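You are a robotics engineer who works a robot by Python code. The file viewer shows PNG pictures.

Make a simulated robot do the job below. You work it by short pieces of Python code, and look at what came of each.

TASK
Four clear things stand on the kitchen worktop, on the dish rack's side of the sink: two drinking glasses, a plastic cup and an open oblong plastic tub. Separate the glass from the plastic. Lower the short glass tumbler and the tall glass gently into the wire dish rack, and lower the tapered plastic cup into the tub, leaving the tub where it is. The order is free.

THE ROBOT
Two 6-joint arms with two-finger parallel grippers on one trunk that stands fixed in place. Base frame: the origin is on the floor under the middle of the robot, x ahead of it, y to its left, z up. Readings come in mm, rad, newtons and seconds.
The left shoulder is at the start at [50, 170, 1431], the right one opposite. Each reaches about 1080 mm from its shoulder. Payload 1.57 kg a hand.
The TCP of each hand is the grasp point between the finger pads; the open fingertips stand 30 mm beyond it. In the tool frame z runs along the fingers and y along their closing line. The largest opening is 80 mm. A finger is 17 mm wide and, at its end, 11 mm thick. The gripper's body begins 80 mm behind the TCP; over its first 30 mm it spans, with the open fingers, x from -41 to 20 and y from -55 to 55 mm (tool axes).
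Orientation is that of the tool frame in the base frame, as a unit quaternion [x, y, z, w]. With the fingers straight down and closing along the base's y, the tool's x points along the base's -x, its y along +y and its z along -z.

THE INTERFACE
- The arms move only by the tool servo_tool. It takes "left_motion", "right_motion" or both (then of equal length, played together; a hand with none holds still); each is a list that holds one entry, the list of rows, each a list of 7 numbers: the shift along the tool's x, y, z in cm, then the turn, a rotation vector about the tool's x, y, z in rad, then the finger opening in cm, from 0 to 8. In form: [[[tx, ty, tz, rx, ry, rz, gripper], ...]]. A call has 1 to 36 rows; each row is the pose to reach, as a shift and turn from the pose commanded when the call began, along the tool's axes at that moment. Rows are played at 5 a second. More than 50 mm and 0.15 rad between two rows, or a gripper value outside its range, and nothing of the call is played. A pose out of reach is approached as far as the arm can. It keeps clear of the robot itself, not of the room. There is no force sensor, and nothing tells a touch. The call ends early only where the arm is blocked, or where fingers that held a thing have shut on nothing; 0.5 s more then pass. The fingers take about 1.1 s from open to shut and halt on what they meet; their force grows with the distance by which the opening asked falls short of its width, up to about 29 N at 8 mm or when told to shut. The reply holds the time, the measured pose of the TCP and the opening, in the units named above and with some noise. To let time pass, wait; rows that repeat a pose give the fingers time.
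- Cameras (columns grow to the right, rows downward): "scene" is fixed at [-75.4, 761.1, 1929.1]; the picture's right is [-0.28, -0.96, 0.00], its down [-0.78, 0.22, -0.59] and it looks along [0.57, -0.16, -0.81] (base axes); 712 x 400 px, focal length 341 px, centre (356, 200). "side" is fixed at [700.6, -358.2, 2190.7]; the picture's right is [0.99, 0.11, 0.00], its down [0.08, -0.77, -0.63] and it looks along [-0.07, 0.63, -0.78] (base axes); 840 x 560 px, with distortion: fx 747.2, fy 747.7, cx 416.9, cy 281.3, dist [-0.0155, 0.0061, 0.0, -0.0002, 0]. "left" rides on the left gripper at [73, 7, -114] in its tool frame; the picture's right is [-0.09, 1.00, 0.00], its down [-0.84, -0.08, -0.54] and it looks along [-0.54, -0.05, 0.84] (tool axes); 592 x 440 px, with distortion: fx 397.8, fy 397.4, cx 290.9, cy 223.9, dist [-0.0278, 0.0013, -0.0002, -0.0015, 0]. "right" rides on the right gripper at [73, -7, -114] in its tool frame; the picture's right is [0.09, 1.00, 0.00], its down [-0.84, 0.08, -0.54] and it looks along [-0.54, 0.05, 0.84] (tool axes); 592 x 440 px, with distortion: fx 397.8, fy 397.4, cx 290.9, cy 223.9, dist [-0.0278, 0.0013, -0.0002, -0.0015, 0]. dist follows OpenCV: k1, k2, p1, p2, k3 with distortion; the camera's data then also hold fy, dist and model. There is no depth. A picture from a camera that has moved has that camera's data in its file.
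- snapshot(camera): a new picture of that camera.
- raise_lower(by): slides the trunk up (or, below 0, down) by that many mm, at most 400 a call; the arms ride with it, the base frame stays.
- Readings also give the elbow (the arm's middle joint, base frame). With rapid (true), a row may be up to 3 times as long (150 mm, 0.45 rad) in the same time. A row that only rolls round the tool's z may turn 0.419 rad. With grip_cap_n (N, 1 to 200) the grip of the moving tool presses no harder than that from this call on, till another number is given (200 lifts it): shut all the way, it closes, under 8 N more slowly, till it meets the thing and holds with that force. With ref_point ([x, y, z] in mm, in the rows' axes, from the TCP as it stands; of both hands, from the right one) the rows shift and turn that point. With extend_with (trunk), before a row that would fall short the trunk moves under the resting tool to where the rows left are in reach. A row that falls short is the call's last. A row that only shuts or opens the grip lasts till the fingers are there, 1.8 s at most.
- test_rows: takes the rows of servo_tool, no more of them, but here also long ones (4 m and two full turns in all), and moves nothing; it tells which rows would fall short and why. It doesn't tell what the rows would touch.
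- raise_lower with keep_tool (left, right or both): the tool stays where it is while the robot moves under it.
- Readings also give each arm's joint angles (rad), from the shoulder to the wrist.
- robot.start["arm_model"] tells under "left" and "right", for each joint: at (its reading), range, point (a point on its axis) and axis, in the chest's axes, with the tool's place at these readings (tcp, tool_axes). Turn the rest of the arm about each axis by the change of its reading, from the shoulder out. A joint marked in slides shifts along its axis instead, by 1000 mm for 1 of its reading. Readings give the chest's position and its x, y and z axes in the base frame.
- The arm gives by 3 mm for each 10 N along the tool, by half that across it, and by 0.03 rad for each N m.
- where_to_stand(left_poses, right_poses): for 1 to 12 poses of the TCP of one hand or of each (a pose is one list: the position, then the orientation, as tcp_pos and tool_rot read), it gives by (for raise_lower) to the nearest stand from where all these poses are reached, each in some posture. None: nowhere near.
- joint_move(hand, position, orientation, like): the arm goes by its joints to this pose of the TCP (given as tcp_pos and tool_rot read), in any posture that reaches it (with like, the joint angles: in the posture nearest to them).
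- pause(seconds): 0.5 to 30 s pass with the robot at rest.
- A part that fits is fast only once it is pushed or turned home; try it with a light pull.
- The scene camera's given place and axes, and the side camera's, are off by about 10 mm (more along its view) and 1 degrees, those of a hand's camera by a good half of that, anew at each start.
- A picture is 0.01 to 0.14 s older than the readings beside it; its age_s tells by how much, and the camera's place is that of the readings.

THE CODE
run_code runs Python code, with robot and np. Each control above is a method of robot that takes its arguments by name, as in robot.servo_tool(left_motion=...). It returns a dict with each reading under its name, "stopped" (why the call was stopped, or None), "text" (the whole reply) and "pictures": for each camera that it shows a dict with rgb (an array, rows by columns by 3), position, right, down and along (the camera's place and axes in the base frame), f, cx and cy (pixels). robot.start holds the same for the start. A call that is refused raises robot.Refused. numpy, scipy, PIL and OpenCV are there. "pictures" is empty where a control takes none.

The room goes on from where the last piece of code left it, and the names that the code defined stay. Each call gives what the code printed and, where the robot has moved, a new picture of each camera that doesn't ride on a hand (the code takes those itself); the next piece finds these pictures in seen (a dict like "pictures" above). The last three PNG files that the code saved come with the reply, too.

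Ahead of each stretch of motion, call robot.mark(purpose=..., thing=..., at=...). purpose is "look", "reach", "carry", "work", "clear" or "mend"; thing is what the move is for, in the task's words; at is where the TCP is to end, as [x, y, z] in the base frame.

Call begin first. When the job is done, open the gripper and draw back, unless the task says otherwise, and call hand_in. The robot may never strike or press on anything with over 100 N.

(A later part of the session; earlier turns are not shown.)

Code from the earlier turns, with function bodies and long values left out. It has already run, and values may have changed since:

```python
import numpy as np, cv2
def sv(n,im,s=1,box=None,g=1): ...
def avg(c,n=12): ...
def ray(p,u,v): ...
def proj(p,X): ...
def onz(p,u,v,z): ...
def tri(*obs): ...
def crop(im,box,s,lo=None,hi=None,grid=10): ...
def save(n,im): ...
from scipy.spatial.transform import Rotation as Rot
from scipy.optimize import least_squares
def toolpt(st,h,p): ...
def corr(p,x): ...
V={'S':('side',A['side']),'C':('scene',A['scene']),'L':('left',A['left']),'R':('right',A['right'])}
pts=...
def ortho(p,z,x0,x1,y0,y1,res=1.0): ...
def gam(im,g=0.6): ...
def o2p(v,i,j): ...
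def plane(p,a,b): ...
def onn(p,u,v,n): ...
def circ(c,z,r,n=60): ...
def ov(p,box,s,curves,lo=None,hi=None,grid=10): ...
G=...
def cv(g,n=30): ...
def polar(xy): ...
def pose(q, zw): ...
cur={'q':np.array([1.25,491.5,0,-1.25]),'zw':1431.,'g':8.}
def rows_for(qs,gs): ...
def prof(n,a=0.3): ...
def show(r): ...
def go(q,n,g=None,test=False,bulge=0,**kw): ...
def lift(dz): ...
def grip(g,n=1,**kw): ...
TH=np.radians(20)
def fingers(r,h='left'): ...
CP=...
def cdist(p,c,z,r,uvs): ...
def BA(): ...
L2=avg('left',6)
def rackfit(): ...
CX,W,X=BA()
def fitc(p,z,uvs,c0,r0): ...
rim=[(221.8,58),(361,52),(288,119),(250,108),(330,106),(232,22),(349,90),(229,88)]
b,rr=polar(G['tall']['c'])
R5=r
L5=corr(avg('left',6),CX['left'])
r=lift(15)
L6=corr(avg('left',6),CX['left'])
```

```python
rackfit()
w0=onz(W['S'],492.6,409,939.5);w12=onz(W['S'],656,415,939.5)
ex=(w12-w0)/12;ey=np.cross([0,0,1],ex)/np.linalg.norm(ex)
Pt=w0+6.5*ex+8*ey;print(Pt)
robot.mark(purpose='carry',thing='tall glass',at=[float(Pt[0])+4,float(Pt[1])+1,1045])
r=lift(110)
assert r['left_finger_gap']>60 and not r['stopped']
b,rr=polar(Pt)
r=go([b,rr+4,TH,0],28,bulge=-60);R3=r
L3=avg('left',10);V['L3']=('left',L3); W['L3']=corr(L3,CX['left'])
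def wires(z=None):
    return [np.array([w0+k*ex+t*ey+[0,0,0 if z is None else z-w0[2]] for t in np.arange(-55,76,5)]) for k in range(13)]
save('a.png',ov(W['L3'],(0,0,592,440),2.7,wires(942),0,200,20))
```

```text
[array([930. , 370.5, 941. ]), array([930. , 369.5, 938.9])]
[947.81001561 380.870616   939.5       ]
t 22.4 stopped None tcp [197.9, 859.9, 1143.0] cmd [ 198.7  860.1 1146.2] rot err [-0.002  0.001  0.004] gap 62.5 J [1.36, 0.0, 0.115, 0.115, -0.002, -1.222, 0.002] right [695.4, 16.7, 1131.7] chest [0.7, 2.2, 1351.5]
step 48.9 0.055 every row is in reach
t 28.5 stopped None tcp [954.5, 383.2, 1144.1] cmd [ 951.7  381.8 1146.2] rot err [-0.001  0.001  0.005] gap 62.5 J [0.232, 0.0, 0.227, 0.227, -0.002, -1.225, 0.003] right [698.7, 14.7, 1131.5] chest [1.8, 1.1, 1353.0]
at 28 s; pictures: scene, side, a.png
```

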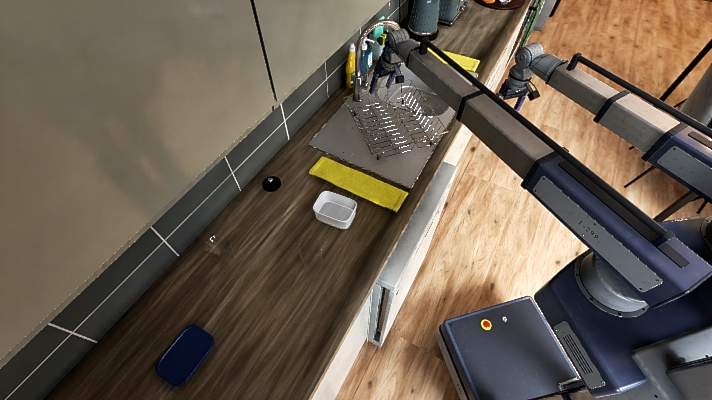

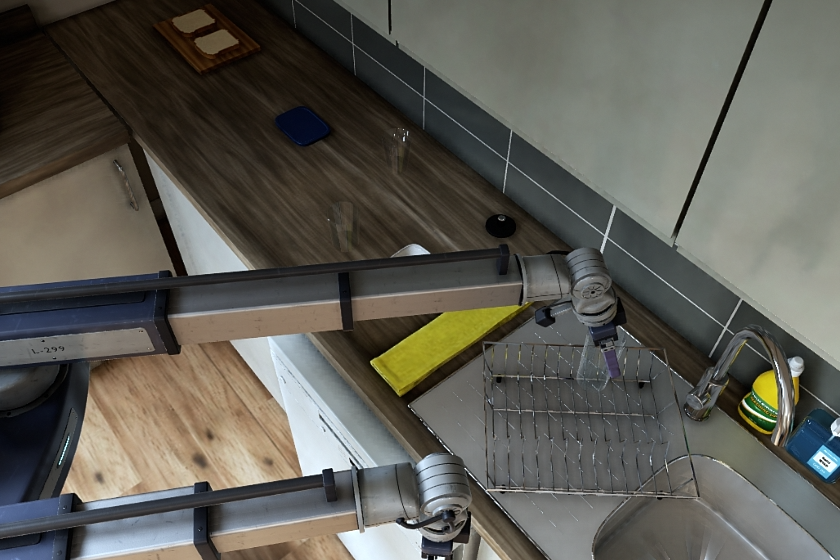

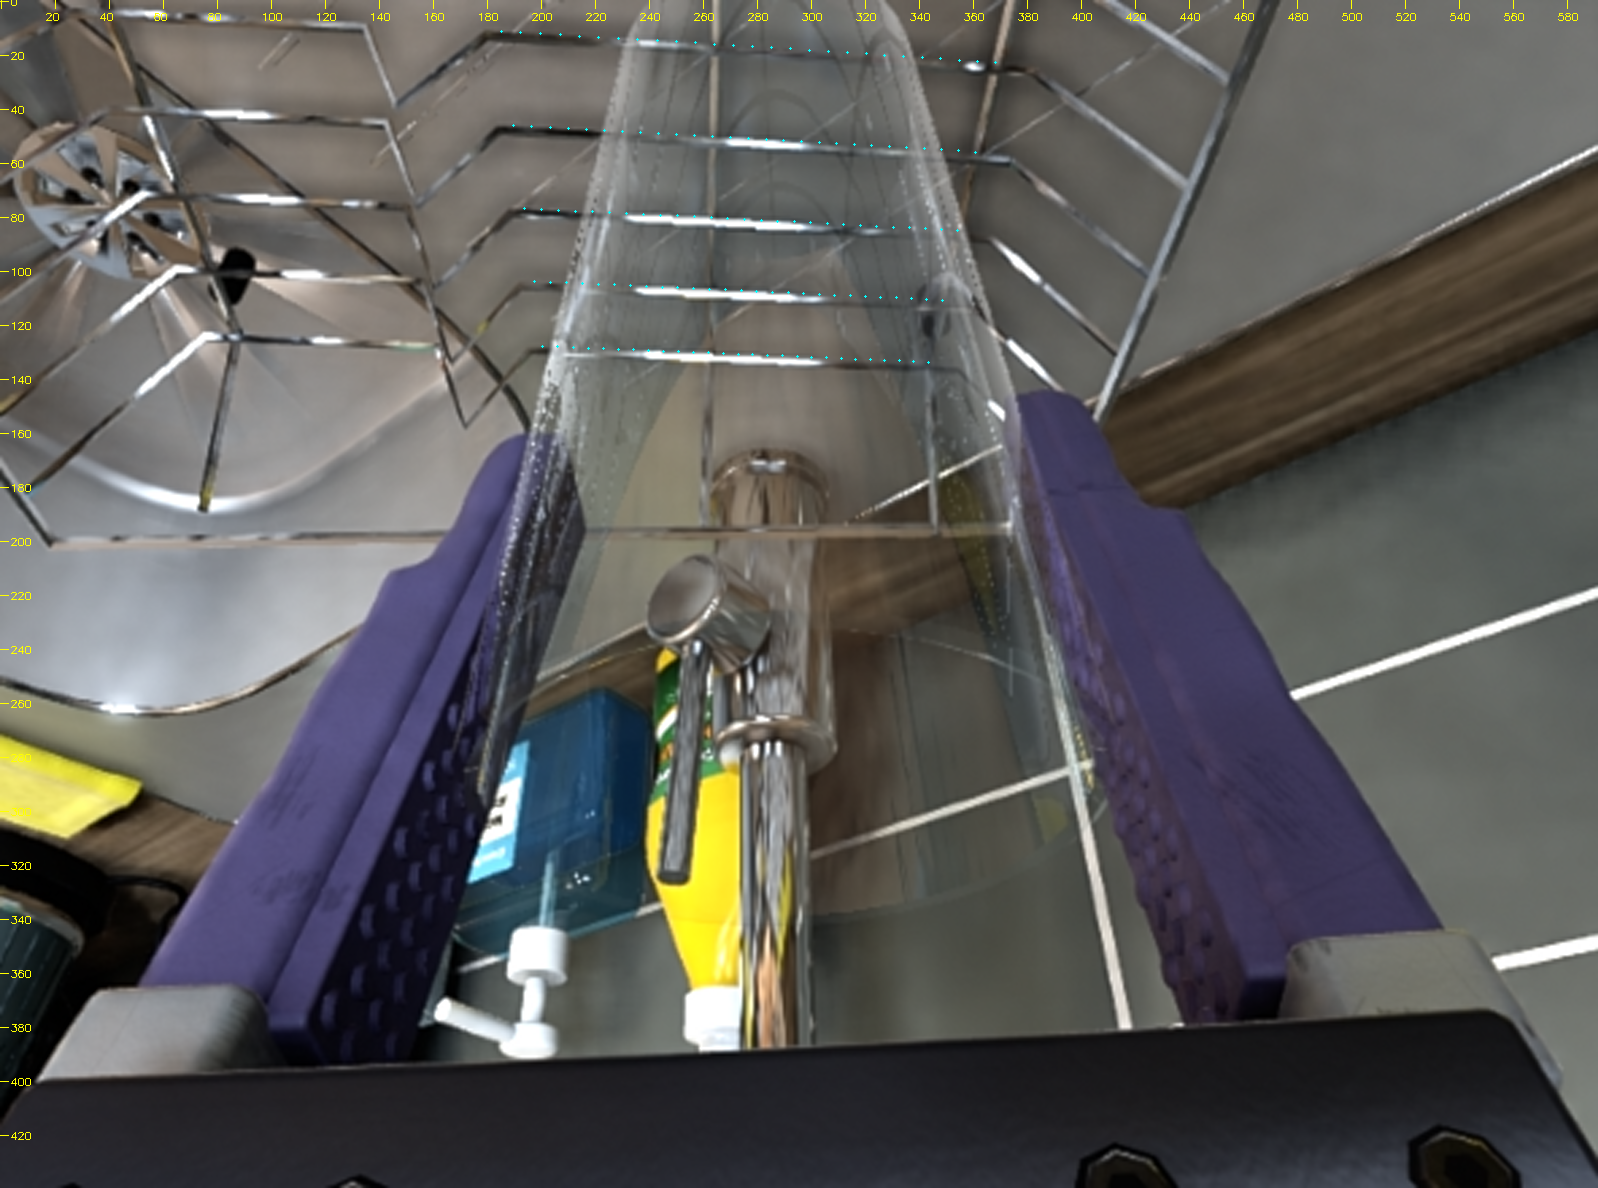

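```python
r=lift(-87);R7=r
L7=avg('left',10);V['L7']=('left',L7); W['L7']=corr(L7,CX['left'])
def held(r,r0,g):
    Ra=Rot.from_quat(r0['left_tool_rot']);Rb=Rot.from_quat(r['left_tool_rot'])
    return [Rb.apply(Ra.inv().apply(c-r0['left_tcp_pos']))+r['left_tcp_pos'] for c in cv(g,61)]
hh=held(r,R5,G['tall']);print([h[:-1].mean(0).round(1) for h in hh])
save('a.png',ov(W['L7'],(0,0,592,440),2.7,wires(942)+hh,0,200,20))
S7=corr(avg('side',4),CX['side'])
save('b.png',ov(S7,(540,330,650,450),9,hh,0,200,10))
```

```text
t 30.1 stopped None tcp [953.2, 383.8, 1057.5] cmd [ 951.7  381.8 1059.2] rot err [-0.001  0.001  0.005] gap 62.5 J [0.232, 0.0, 0.227, 0.227, -0.002, -1.223, 0.003] right [697.5, 14.2, 1044.3] chest [1.7, 2.4, 1265.8]
[array([949.4, 382.5, 956.2]), array([ 949.3,  382.7, 1090.9])]
at 30 s; pictures: scene, side, a.png, b.png
```

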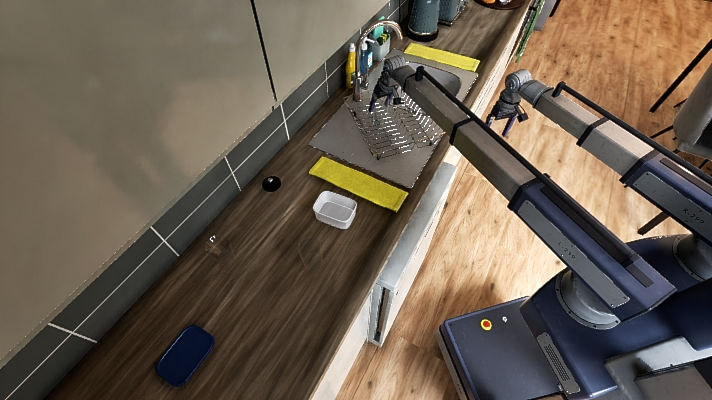

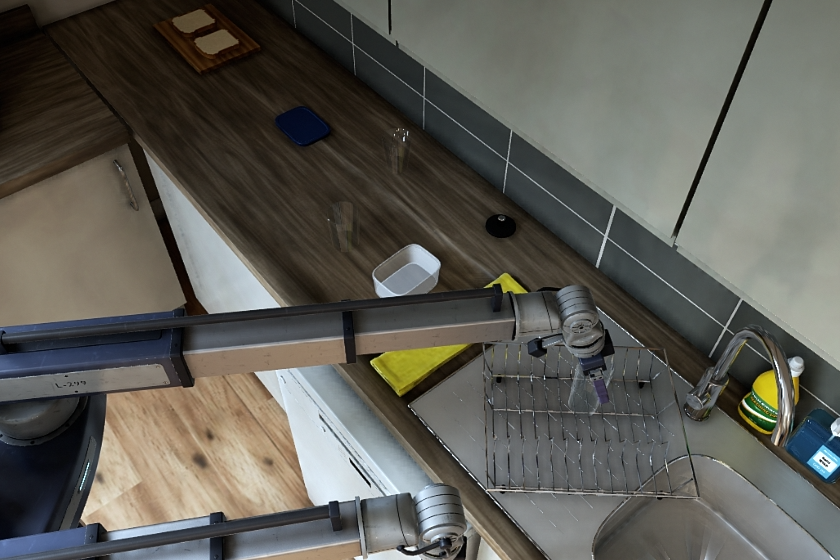

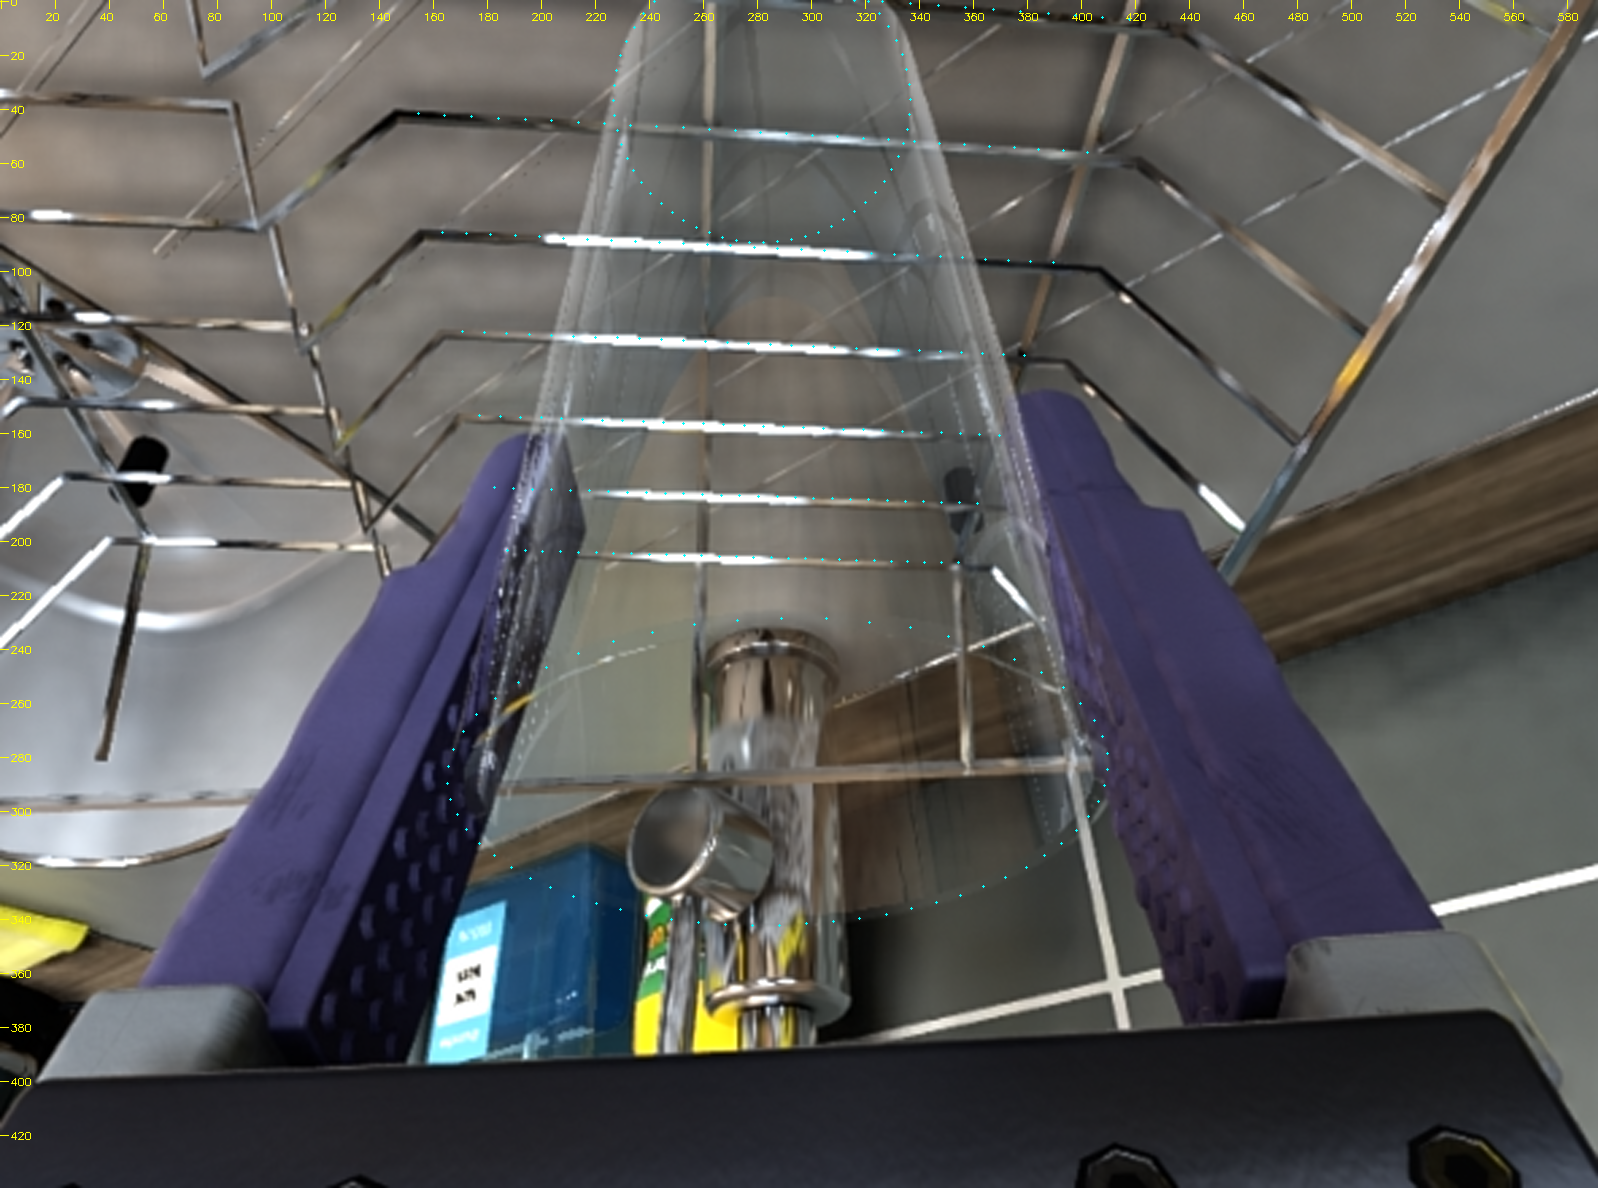

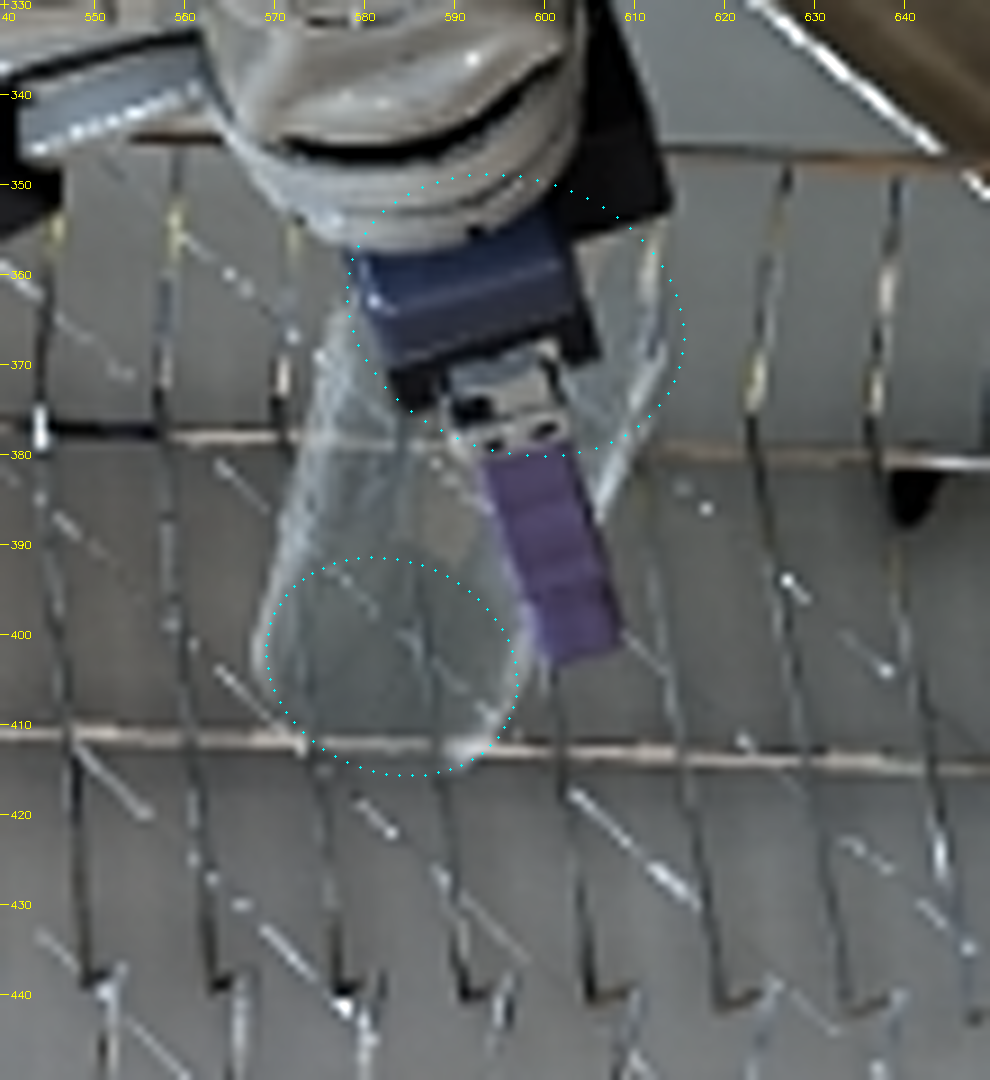

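```python
r=lift(-12.5);R8=r
L8=avg('left',10); W8=corr(L8,CX['left'])
hh=held(r,R5,G['tall']);print([h[:-1].mean(0).round(1) for h in hh])
save('a.png',ov(W8,(0,0,592,440),2.7,wires(942)+hh,0,200,20))
d=np.clip(128+2*(L8['rgb']*L7['rgb'][400:].mean()/L8['rgb'][400:].mean()-L7['rgb']),0,255)
save('b.png',np.hstack([crop(L7['rgb'],(150,200,430,360),3,0,160,20),crop(L8['rgb'],(150,200,430,360),3,0,160,20)]))
print(tri((W['L3'],185,47.5),(W['L7'],162.5,123)),tri((W['L3'],373.5,59),(W['L7'],394,133.5)),tri((W['L3'],382,25),(W['L7'],406.5,99)),tri((W['L3'],179.5,13),(W['L7'],155.5,86)))
```

```text
t 31.0 stopped None tcp [953.3, 384.0, 1043.9] cmd [ 951.7  381.8 1046.7] rot err [-0.001  0.001  0.005] gap 62.5 J [0.232, 0.0, 0.227, 0.227, 0.0, -1.223, 0.003] right [697.1, 14.4, 1030.8] chest [1.4, -0.0, 1252.8]
[array([949.5, 382.7, 942.6]), array([ 949.4,  382.9, 1077.3])]
(array([1017.3,  317.9,  942.2]), [0.8, 0.8]) (array([1010.5,  463.4,  939.3]), [0.1, 0.1]) (array([982.5, 460.8, 941.7]), [0.1, 0.1]) (array([993.8, 315.6, 938.5]), [0.3, 0.3])
at 31 s; pictures: scene, side, a.png, b.png
```

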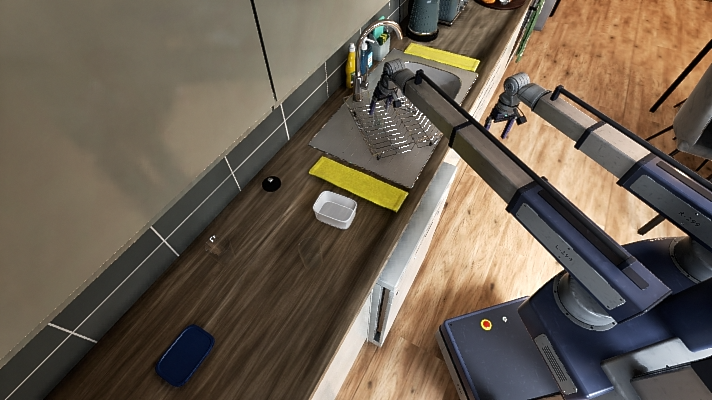

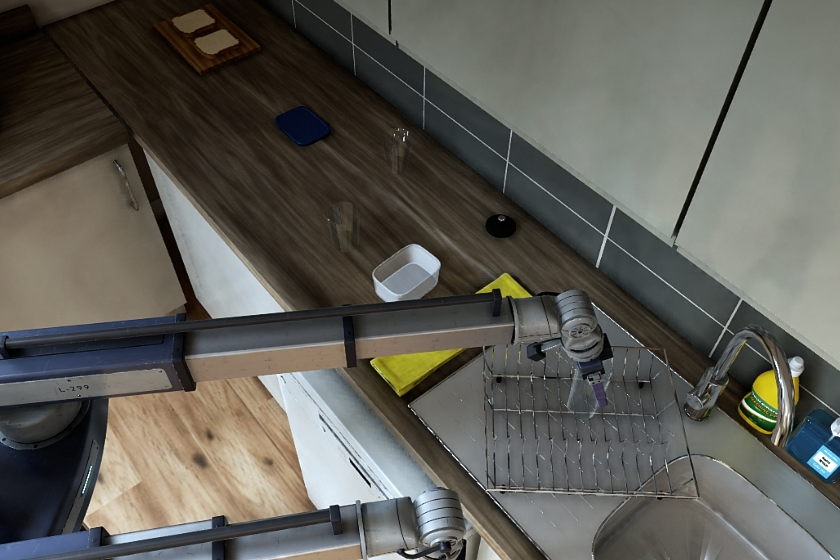

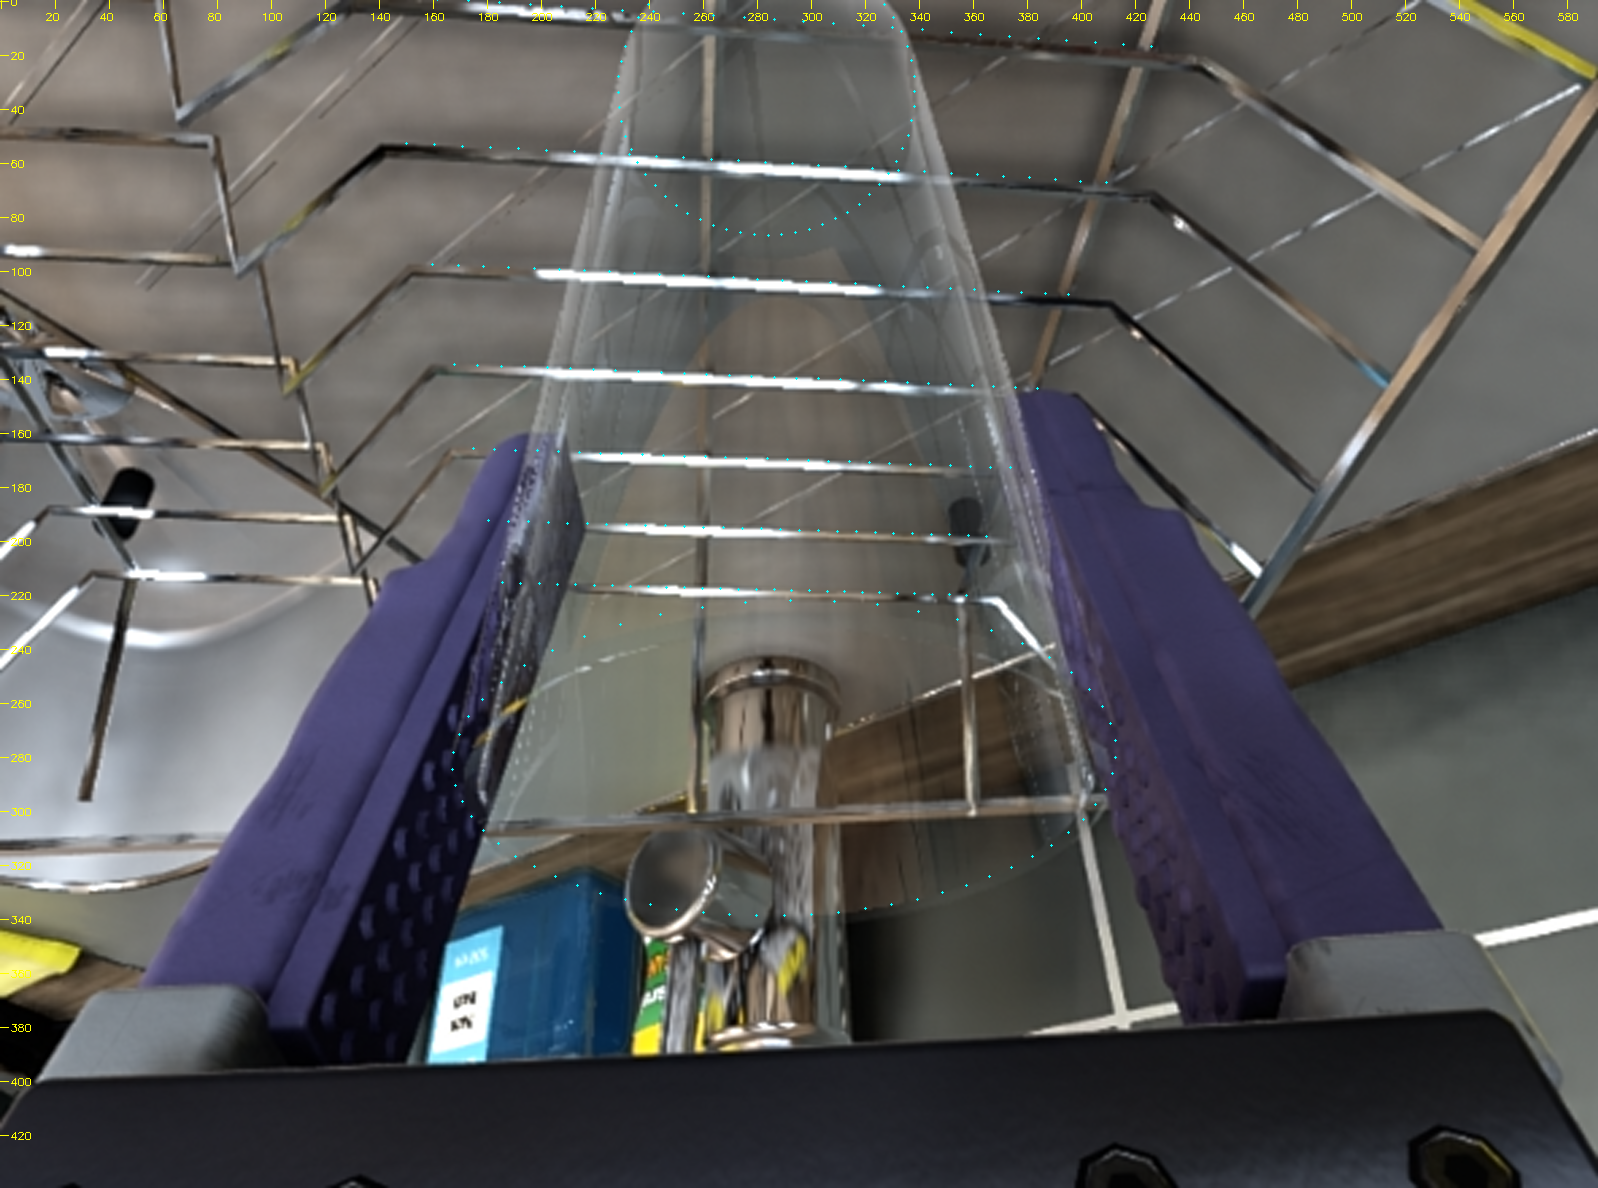

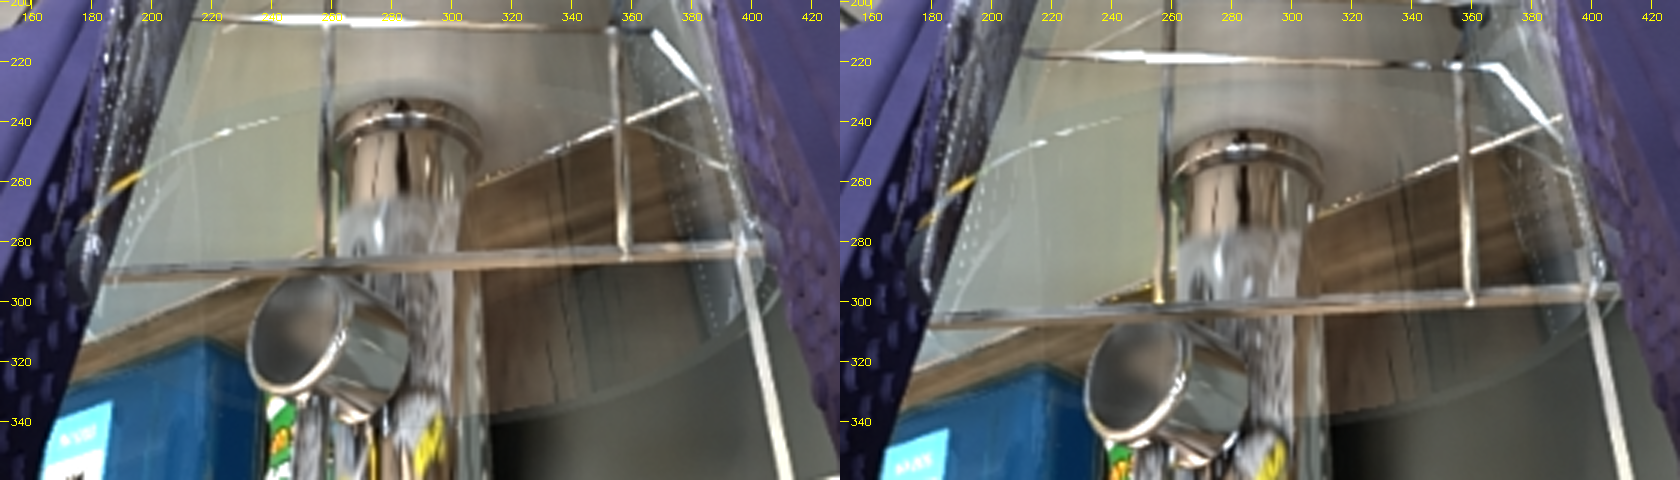

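```python
save('a.png',np.vstack([np.hstack([crop(L['rgb'],bx,7,30,170,10) for L in(L7,L8)]) for bx in[(170,225,290,290),(230,70,350,130),(280,310,400,350)]]))
g7=L7['rgb'].mean(2);g8=L8['rgb'].mean(2)
save('b.png',crop(np.dstack([g7,g8,g8]),(140,0,440,400),3,20,190,20))
```

```text
at 31 s; pictures: a.png, b.png
```

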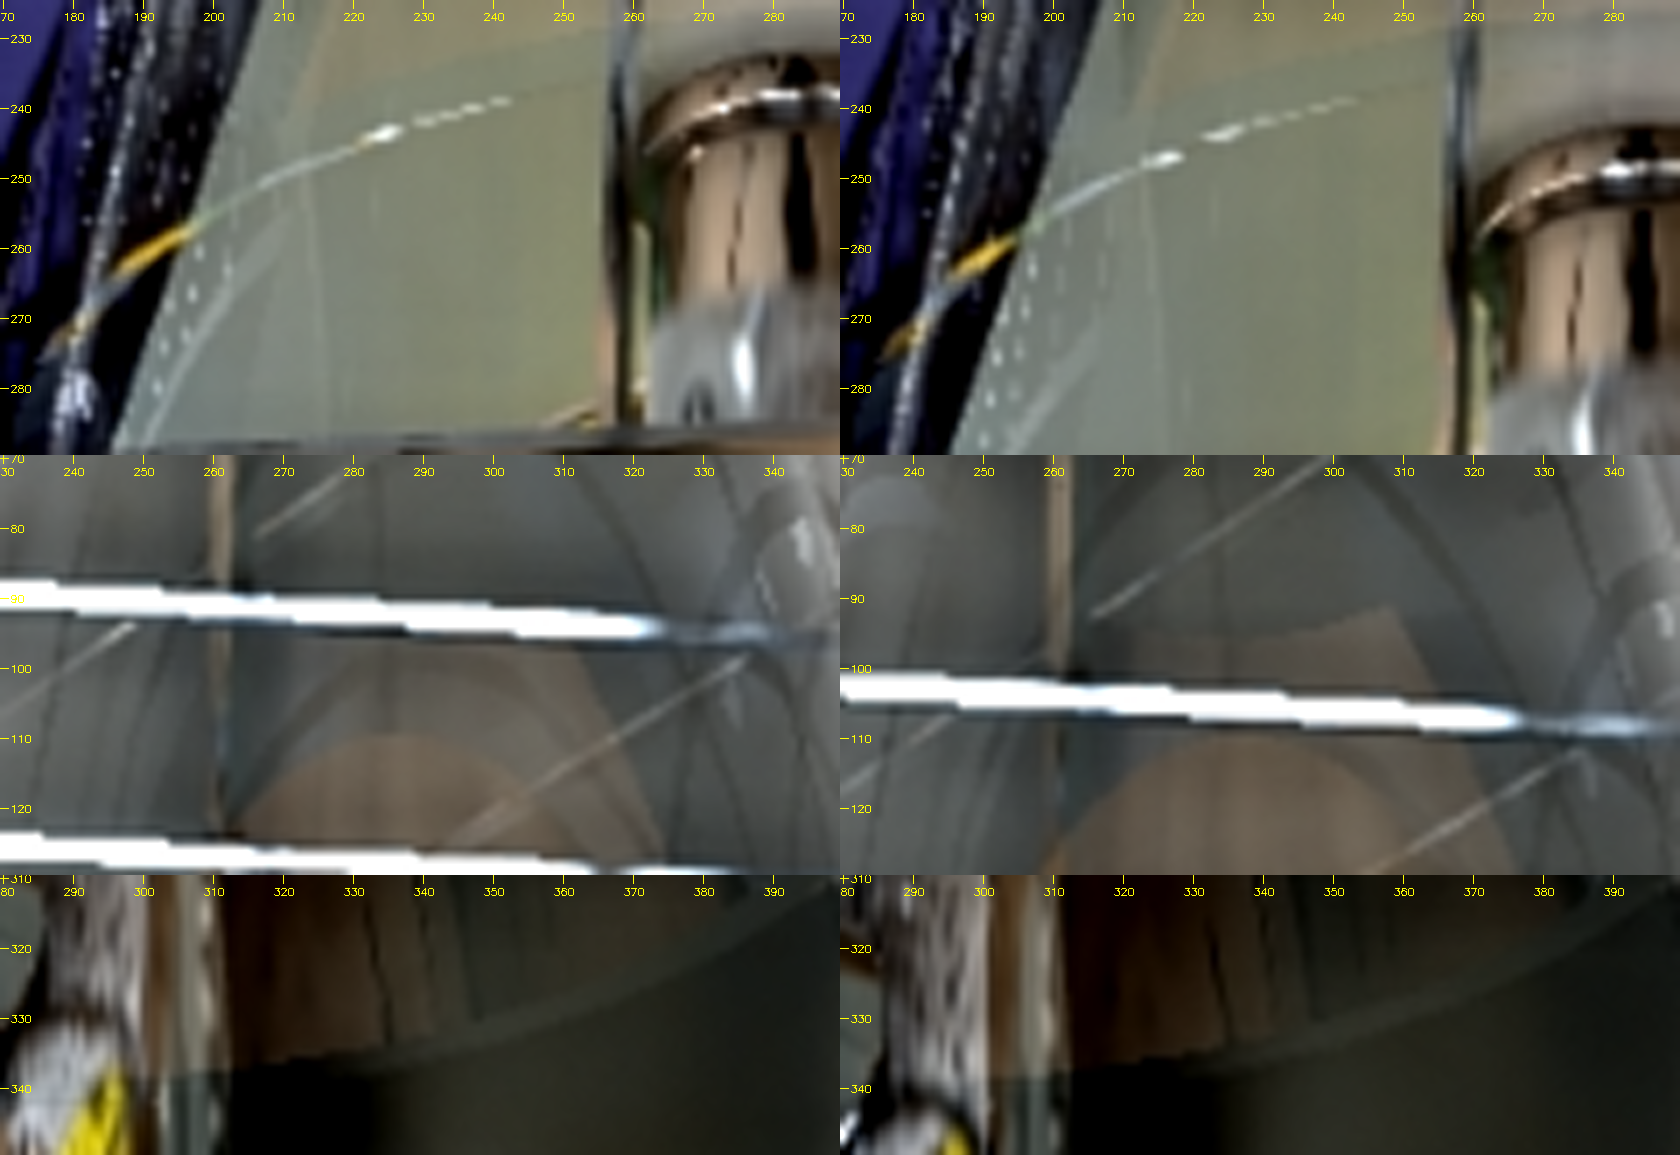

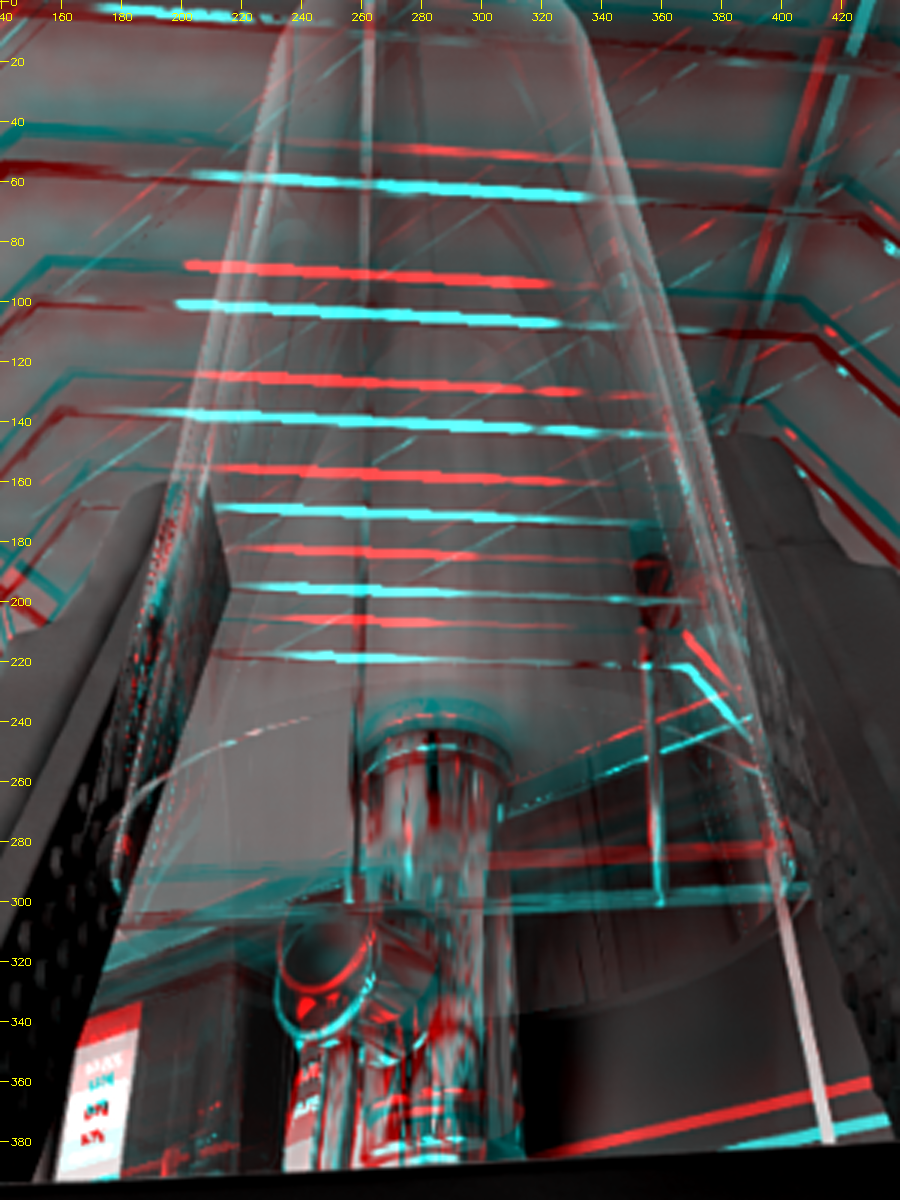

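```python
r=lift(-2.5);R9=r
L9=avg('left',10)
g9=L9['rgb'].mean(2)
save('b.png',crop(np.dstack([g8,g9,g9]),(0,0,592,440),2.7,20,190,20))
def shift(a,b,box):
    A_=a[box[1]:box[3],box[0]:box[2]].astype(np.float32);B_=b[box[1]:box[3],box[0]:box[2]].astype(np.float32)
    return np.round(cv2.phaseCorrelate(A_,B_,cv2.createHanningWindow(A_.shape[::-1],cv2.CV_32F))[0],2)
for bx in[(165,320,235,385),(535,290,592,345),(0,300,60,360)]: print(shift(g7,g8,bx),shift(g8,g9,bx))
```

```text
t 31.9 stopped None tcp [953.0, 383.3, 1044.7] cmd [ 951.7  381.8 1044.2] rot err [-0.001  0.001  0.005] gap 62.5 J [0.232, 0.0, 0.227, 0.227, -0.002, -1.225, 0.003] right [696.6, 13.4, 1032.3] chest [-0.7, -0.2, 1251.7]
[-1.3   9.53] [ 0.6  -0.09]
[-12.16 -46.26] [0.33 0.16]
[-2.52  7.97] [ 0.79 -0.09]
at 32 s; pictures: scene, side, b.png
```

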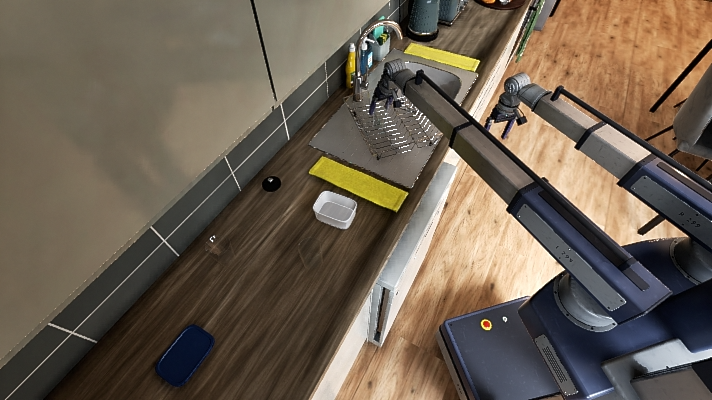

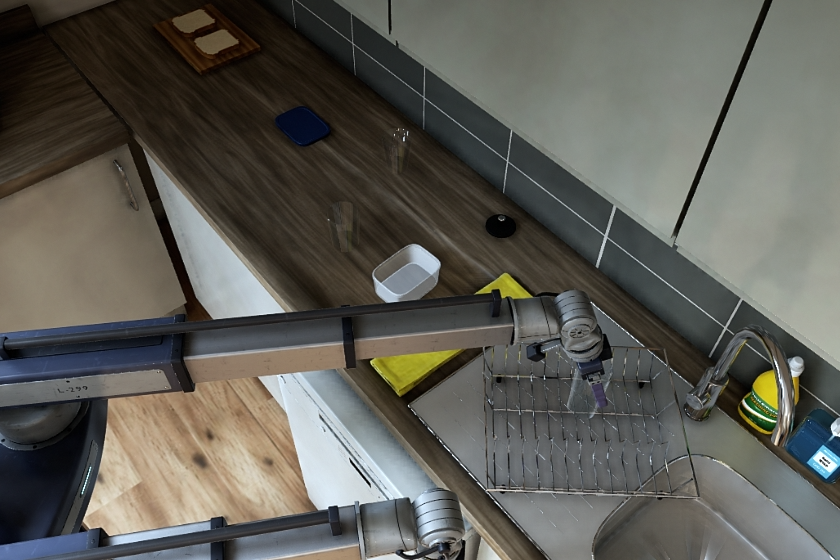

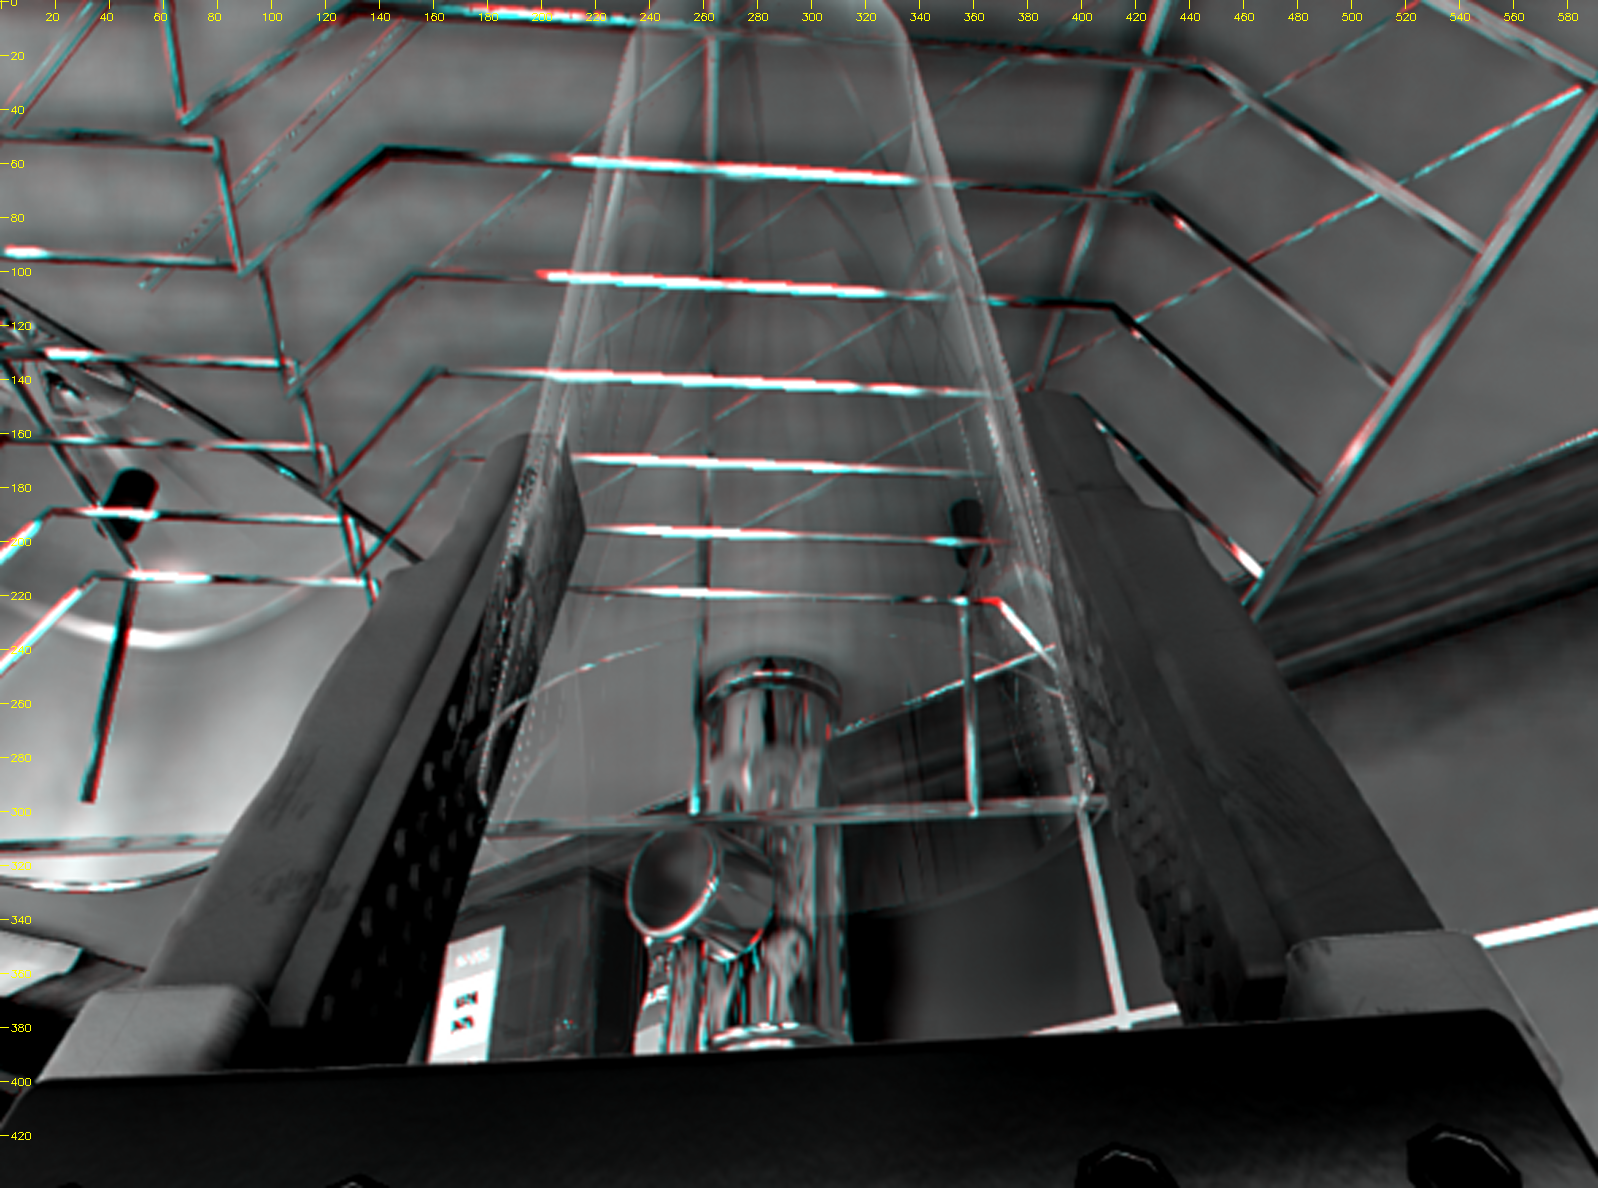

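```python
robot.mark(purpose='clear',thing='tall glass',at=[953,383,1130])
r=grip(8)
La=avg('left',6);Wa=corr(La,CX['left'])
G['tallR']=dict(G['tall'],c=np.array([949.3,382.3]),z0=943,z1=1077.6)
save('a.png',ov(Wa,(0,0,592,440),2.5,cv(G['tallR'],60),0,200,20))
```

```text
t 33.2 stopped None tcp [952.3, 384.3, 1042.1] cmd [ 951.7  381.8 1044.2] rot err [-0.001  0.001  0.005] gap 79.9 J [0.232, 0.0, 0.225, 0.225, 0.0, -1.223, 0.003] right [697.9, 14.0, 1028.3] chest [1.4, 0.2, 1249.5]
at 33 s; pictures: scene, side, a.png
```

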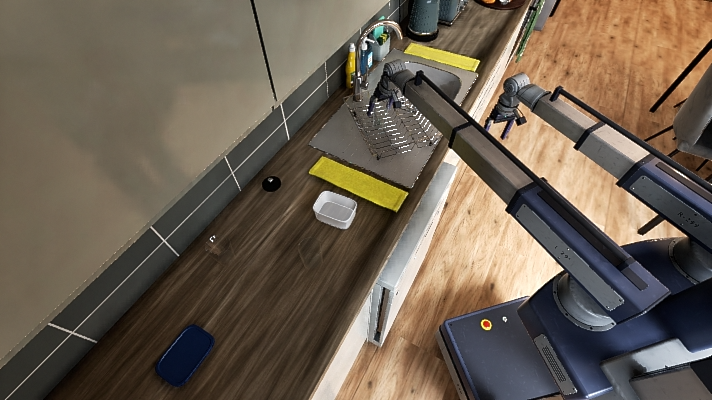

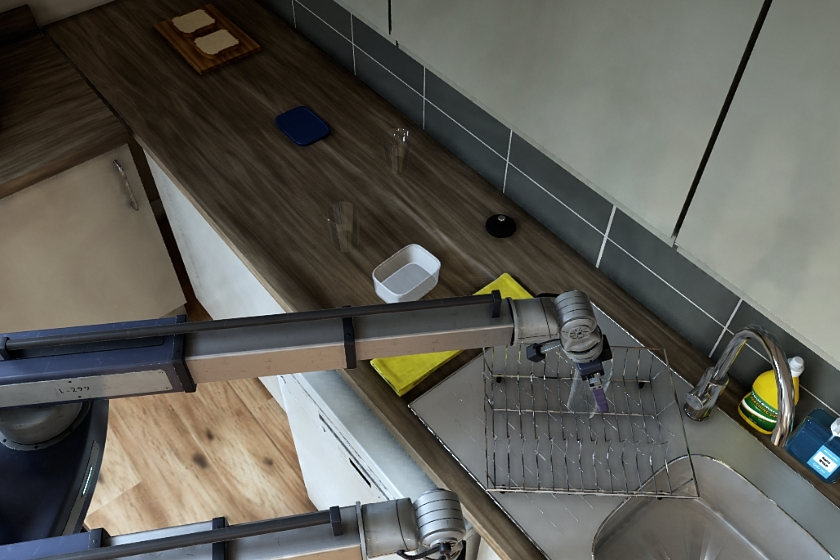

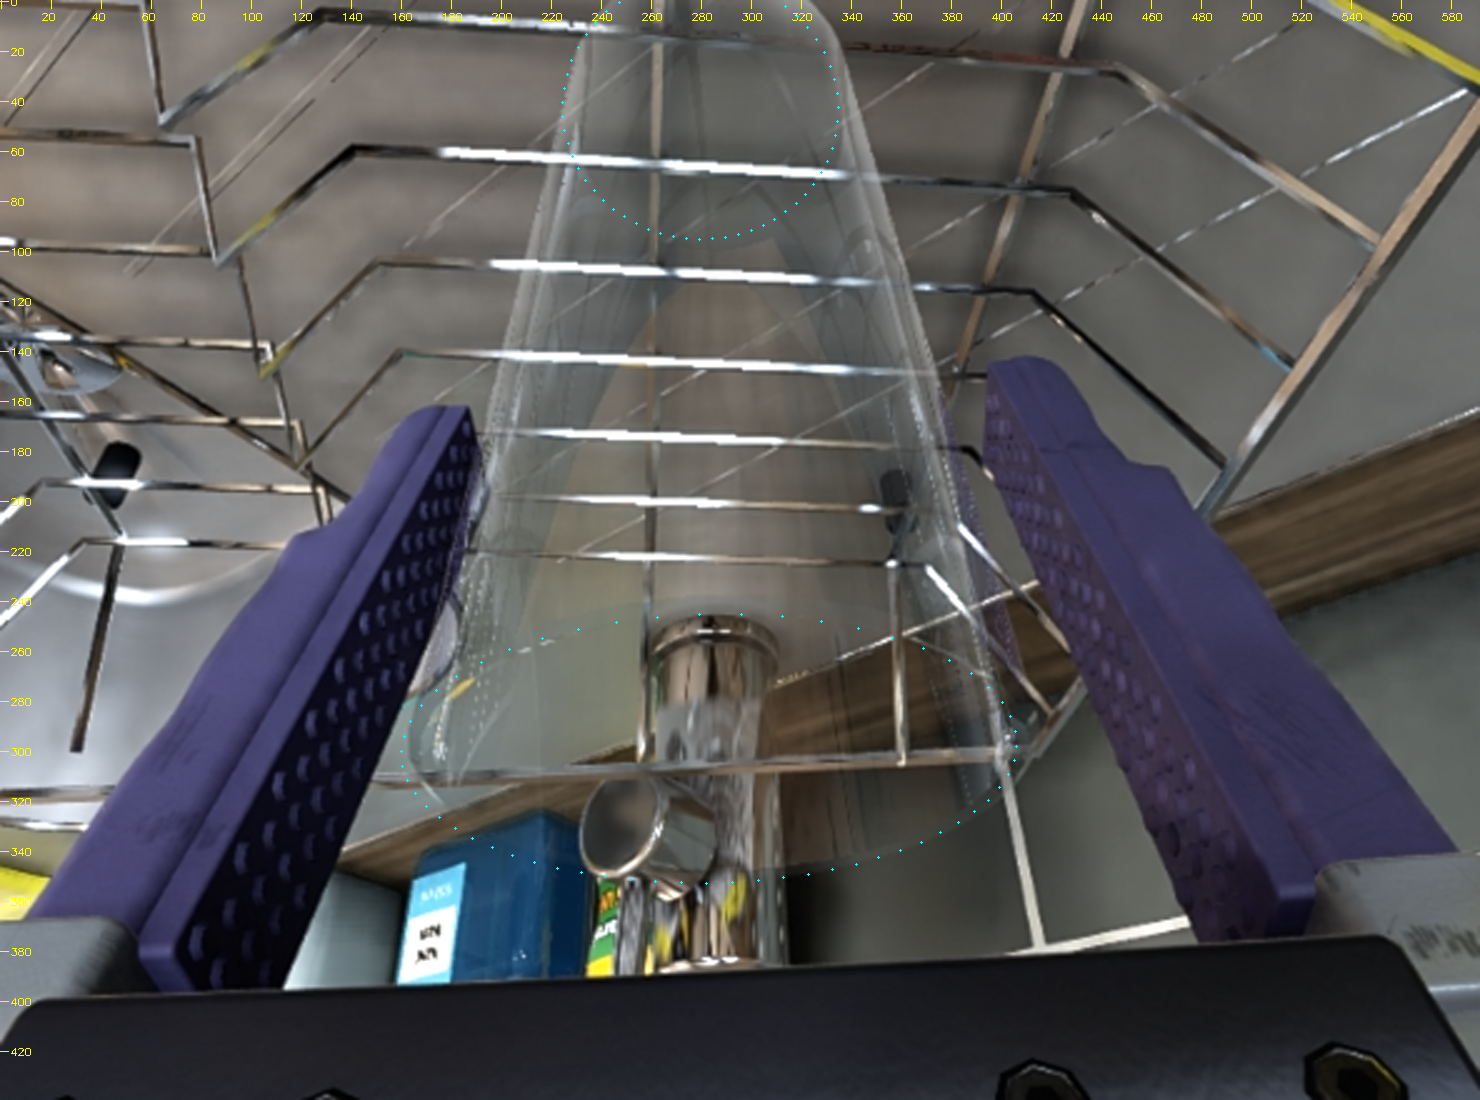

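```python
r=lift(85)
b,rr=polar(G['short']['c'])
robot.mark(purpose='reach',thing='short glass tumbler',at=[430,775,985])
r=go([b-0.0015,rr+3.5,TH,0],19,bulge=-40);R10=r
L10=avg('left',10);V['L10']=('left',L10); W['L10']=corr(L10,CX['left'])
print(polar(r['left_tcp_pos']),b,rr)
save('a.png',ov(W['L10'],(0,0,592,440),2.5,cv(G['short'],60)+cv(G['cup'],40),0,150,20))
save('b.png',crop(L10['rgb'],(200,0,380,120),7,25,110))
```

```text
t 34.6 stopped None tcp [952.6, 384.2, 1128.4] cmd [ 951.7  381.8 1129.2] rot err [-0.001  0.005  0.003] gap 79.9 J [0.232, 0.0, 0.227, 0.227, 0.0, -1.225, 0.003] right [696.9, 15.1, 1115.2] chest [1.8, -1.0, 1335.6]
step 52.1 0.056 left hand would fall short: row 12, 13, 14, 15, 16, 17, 19 (row 12: the arm can't take that pose from this posture; short by 21.0 mm and 0.035 rad; no clear posture reaches the last pose from here; it does with the tool turned by [-0.506, -0.105, -0.122] rad about the base axes; with extend_with the
Traceback (most recent call last):
  File "code27", line 5, in <module>
    r=go([b-0.0015,rr+3.5,TH,0],19,bulge=-40);R10=r
  File "code11", line 28, in go
    assert 'short by' not in t
           ^^^^^^^^^^^^^^^^^^^
AssertionError
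at 35 s; pictures: scene, side
```

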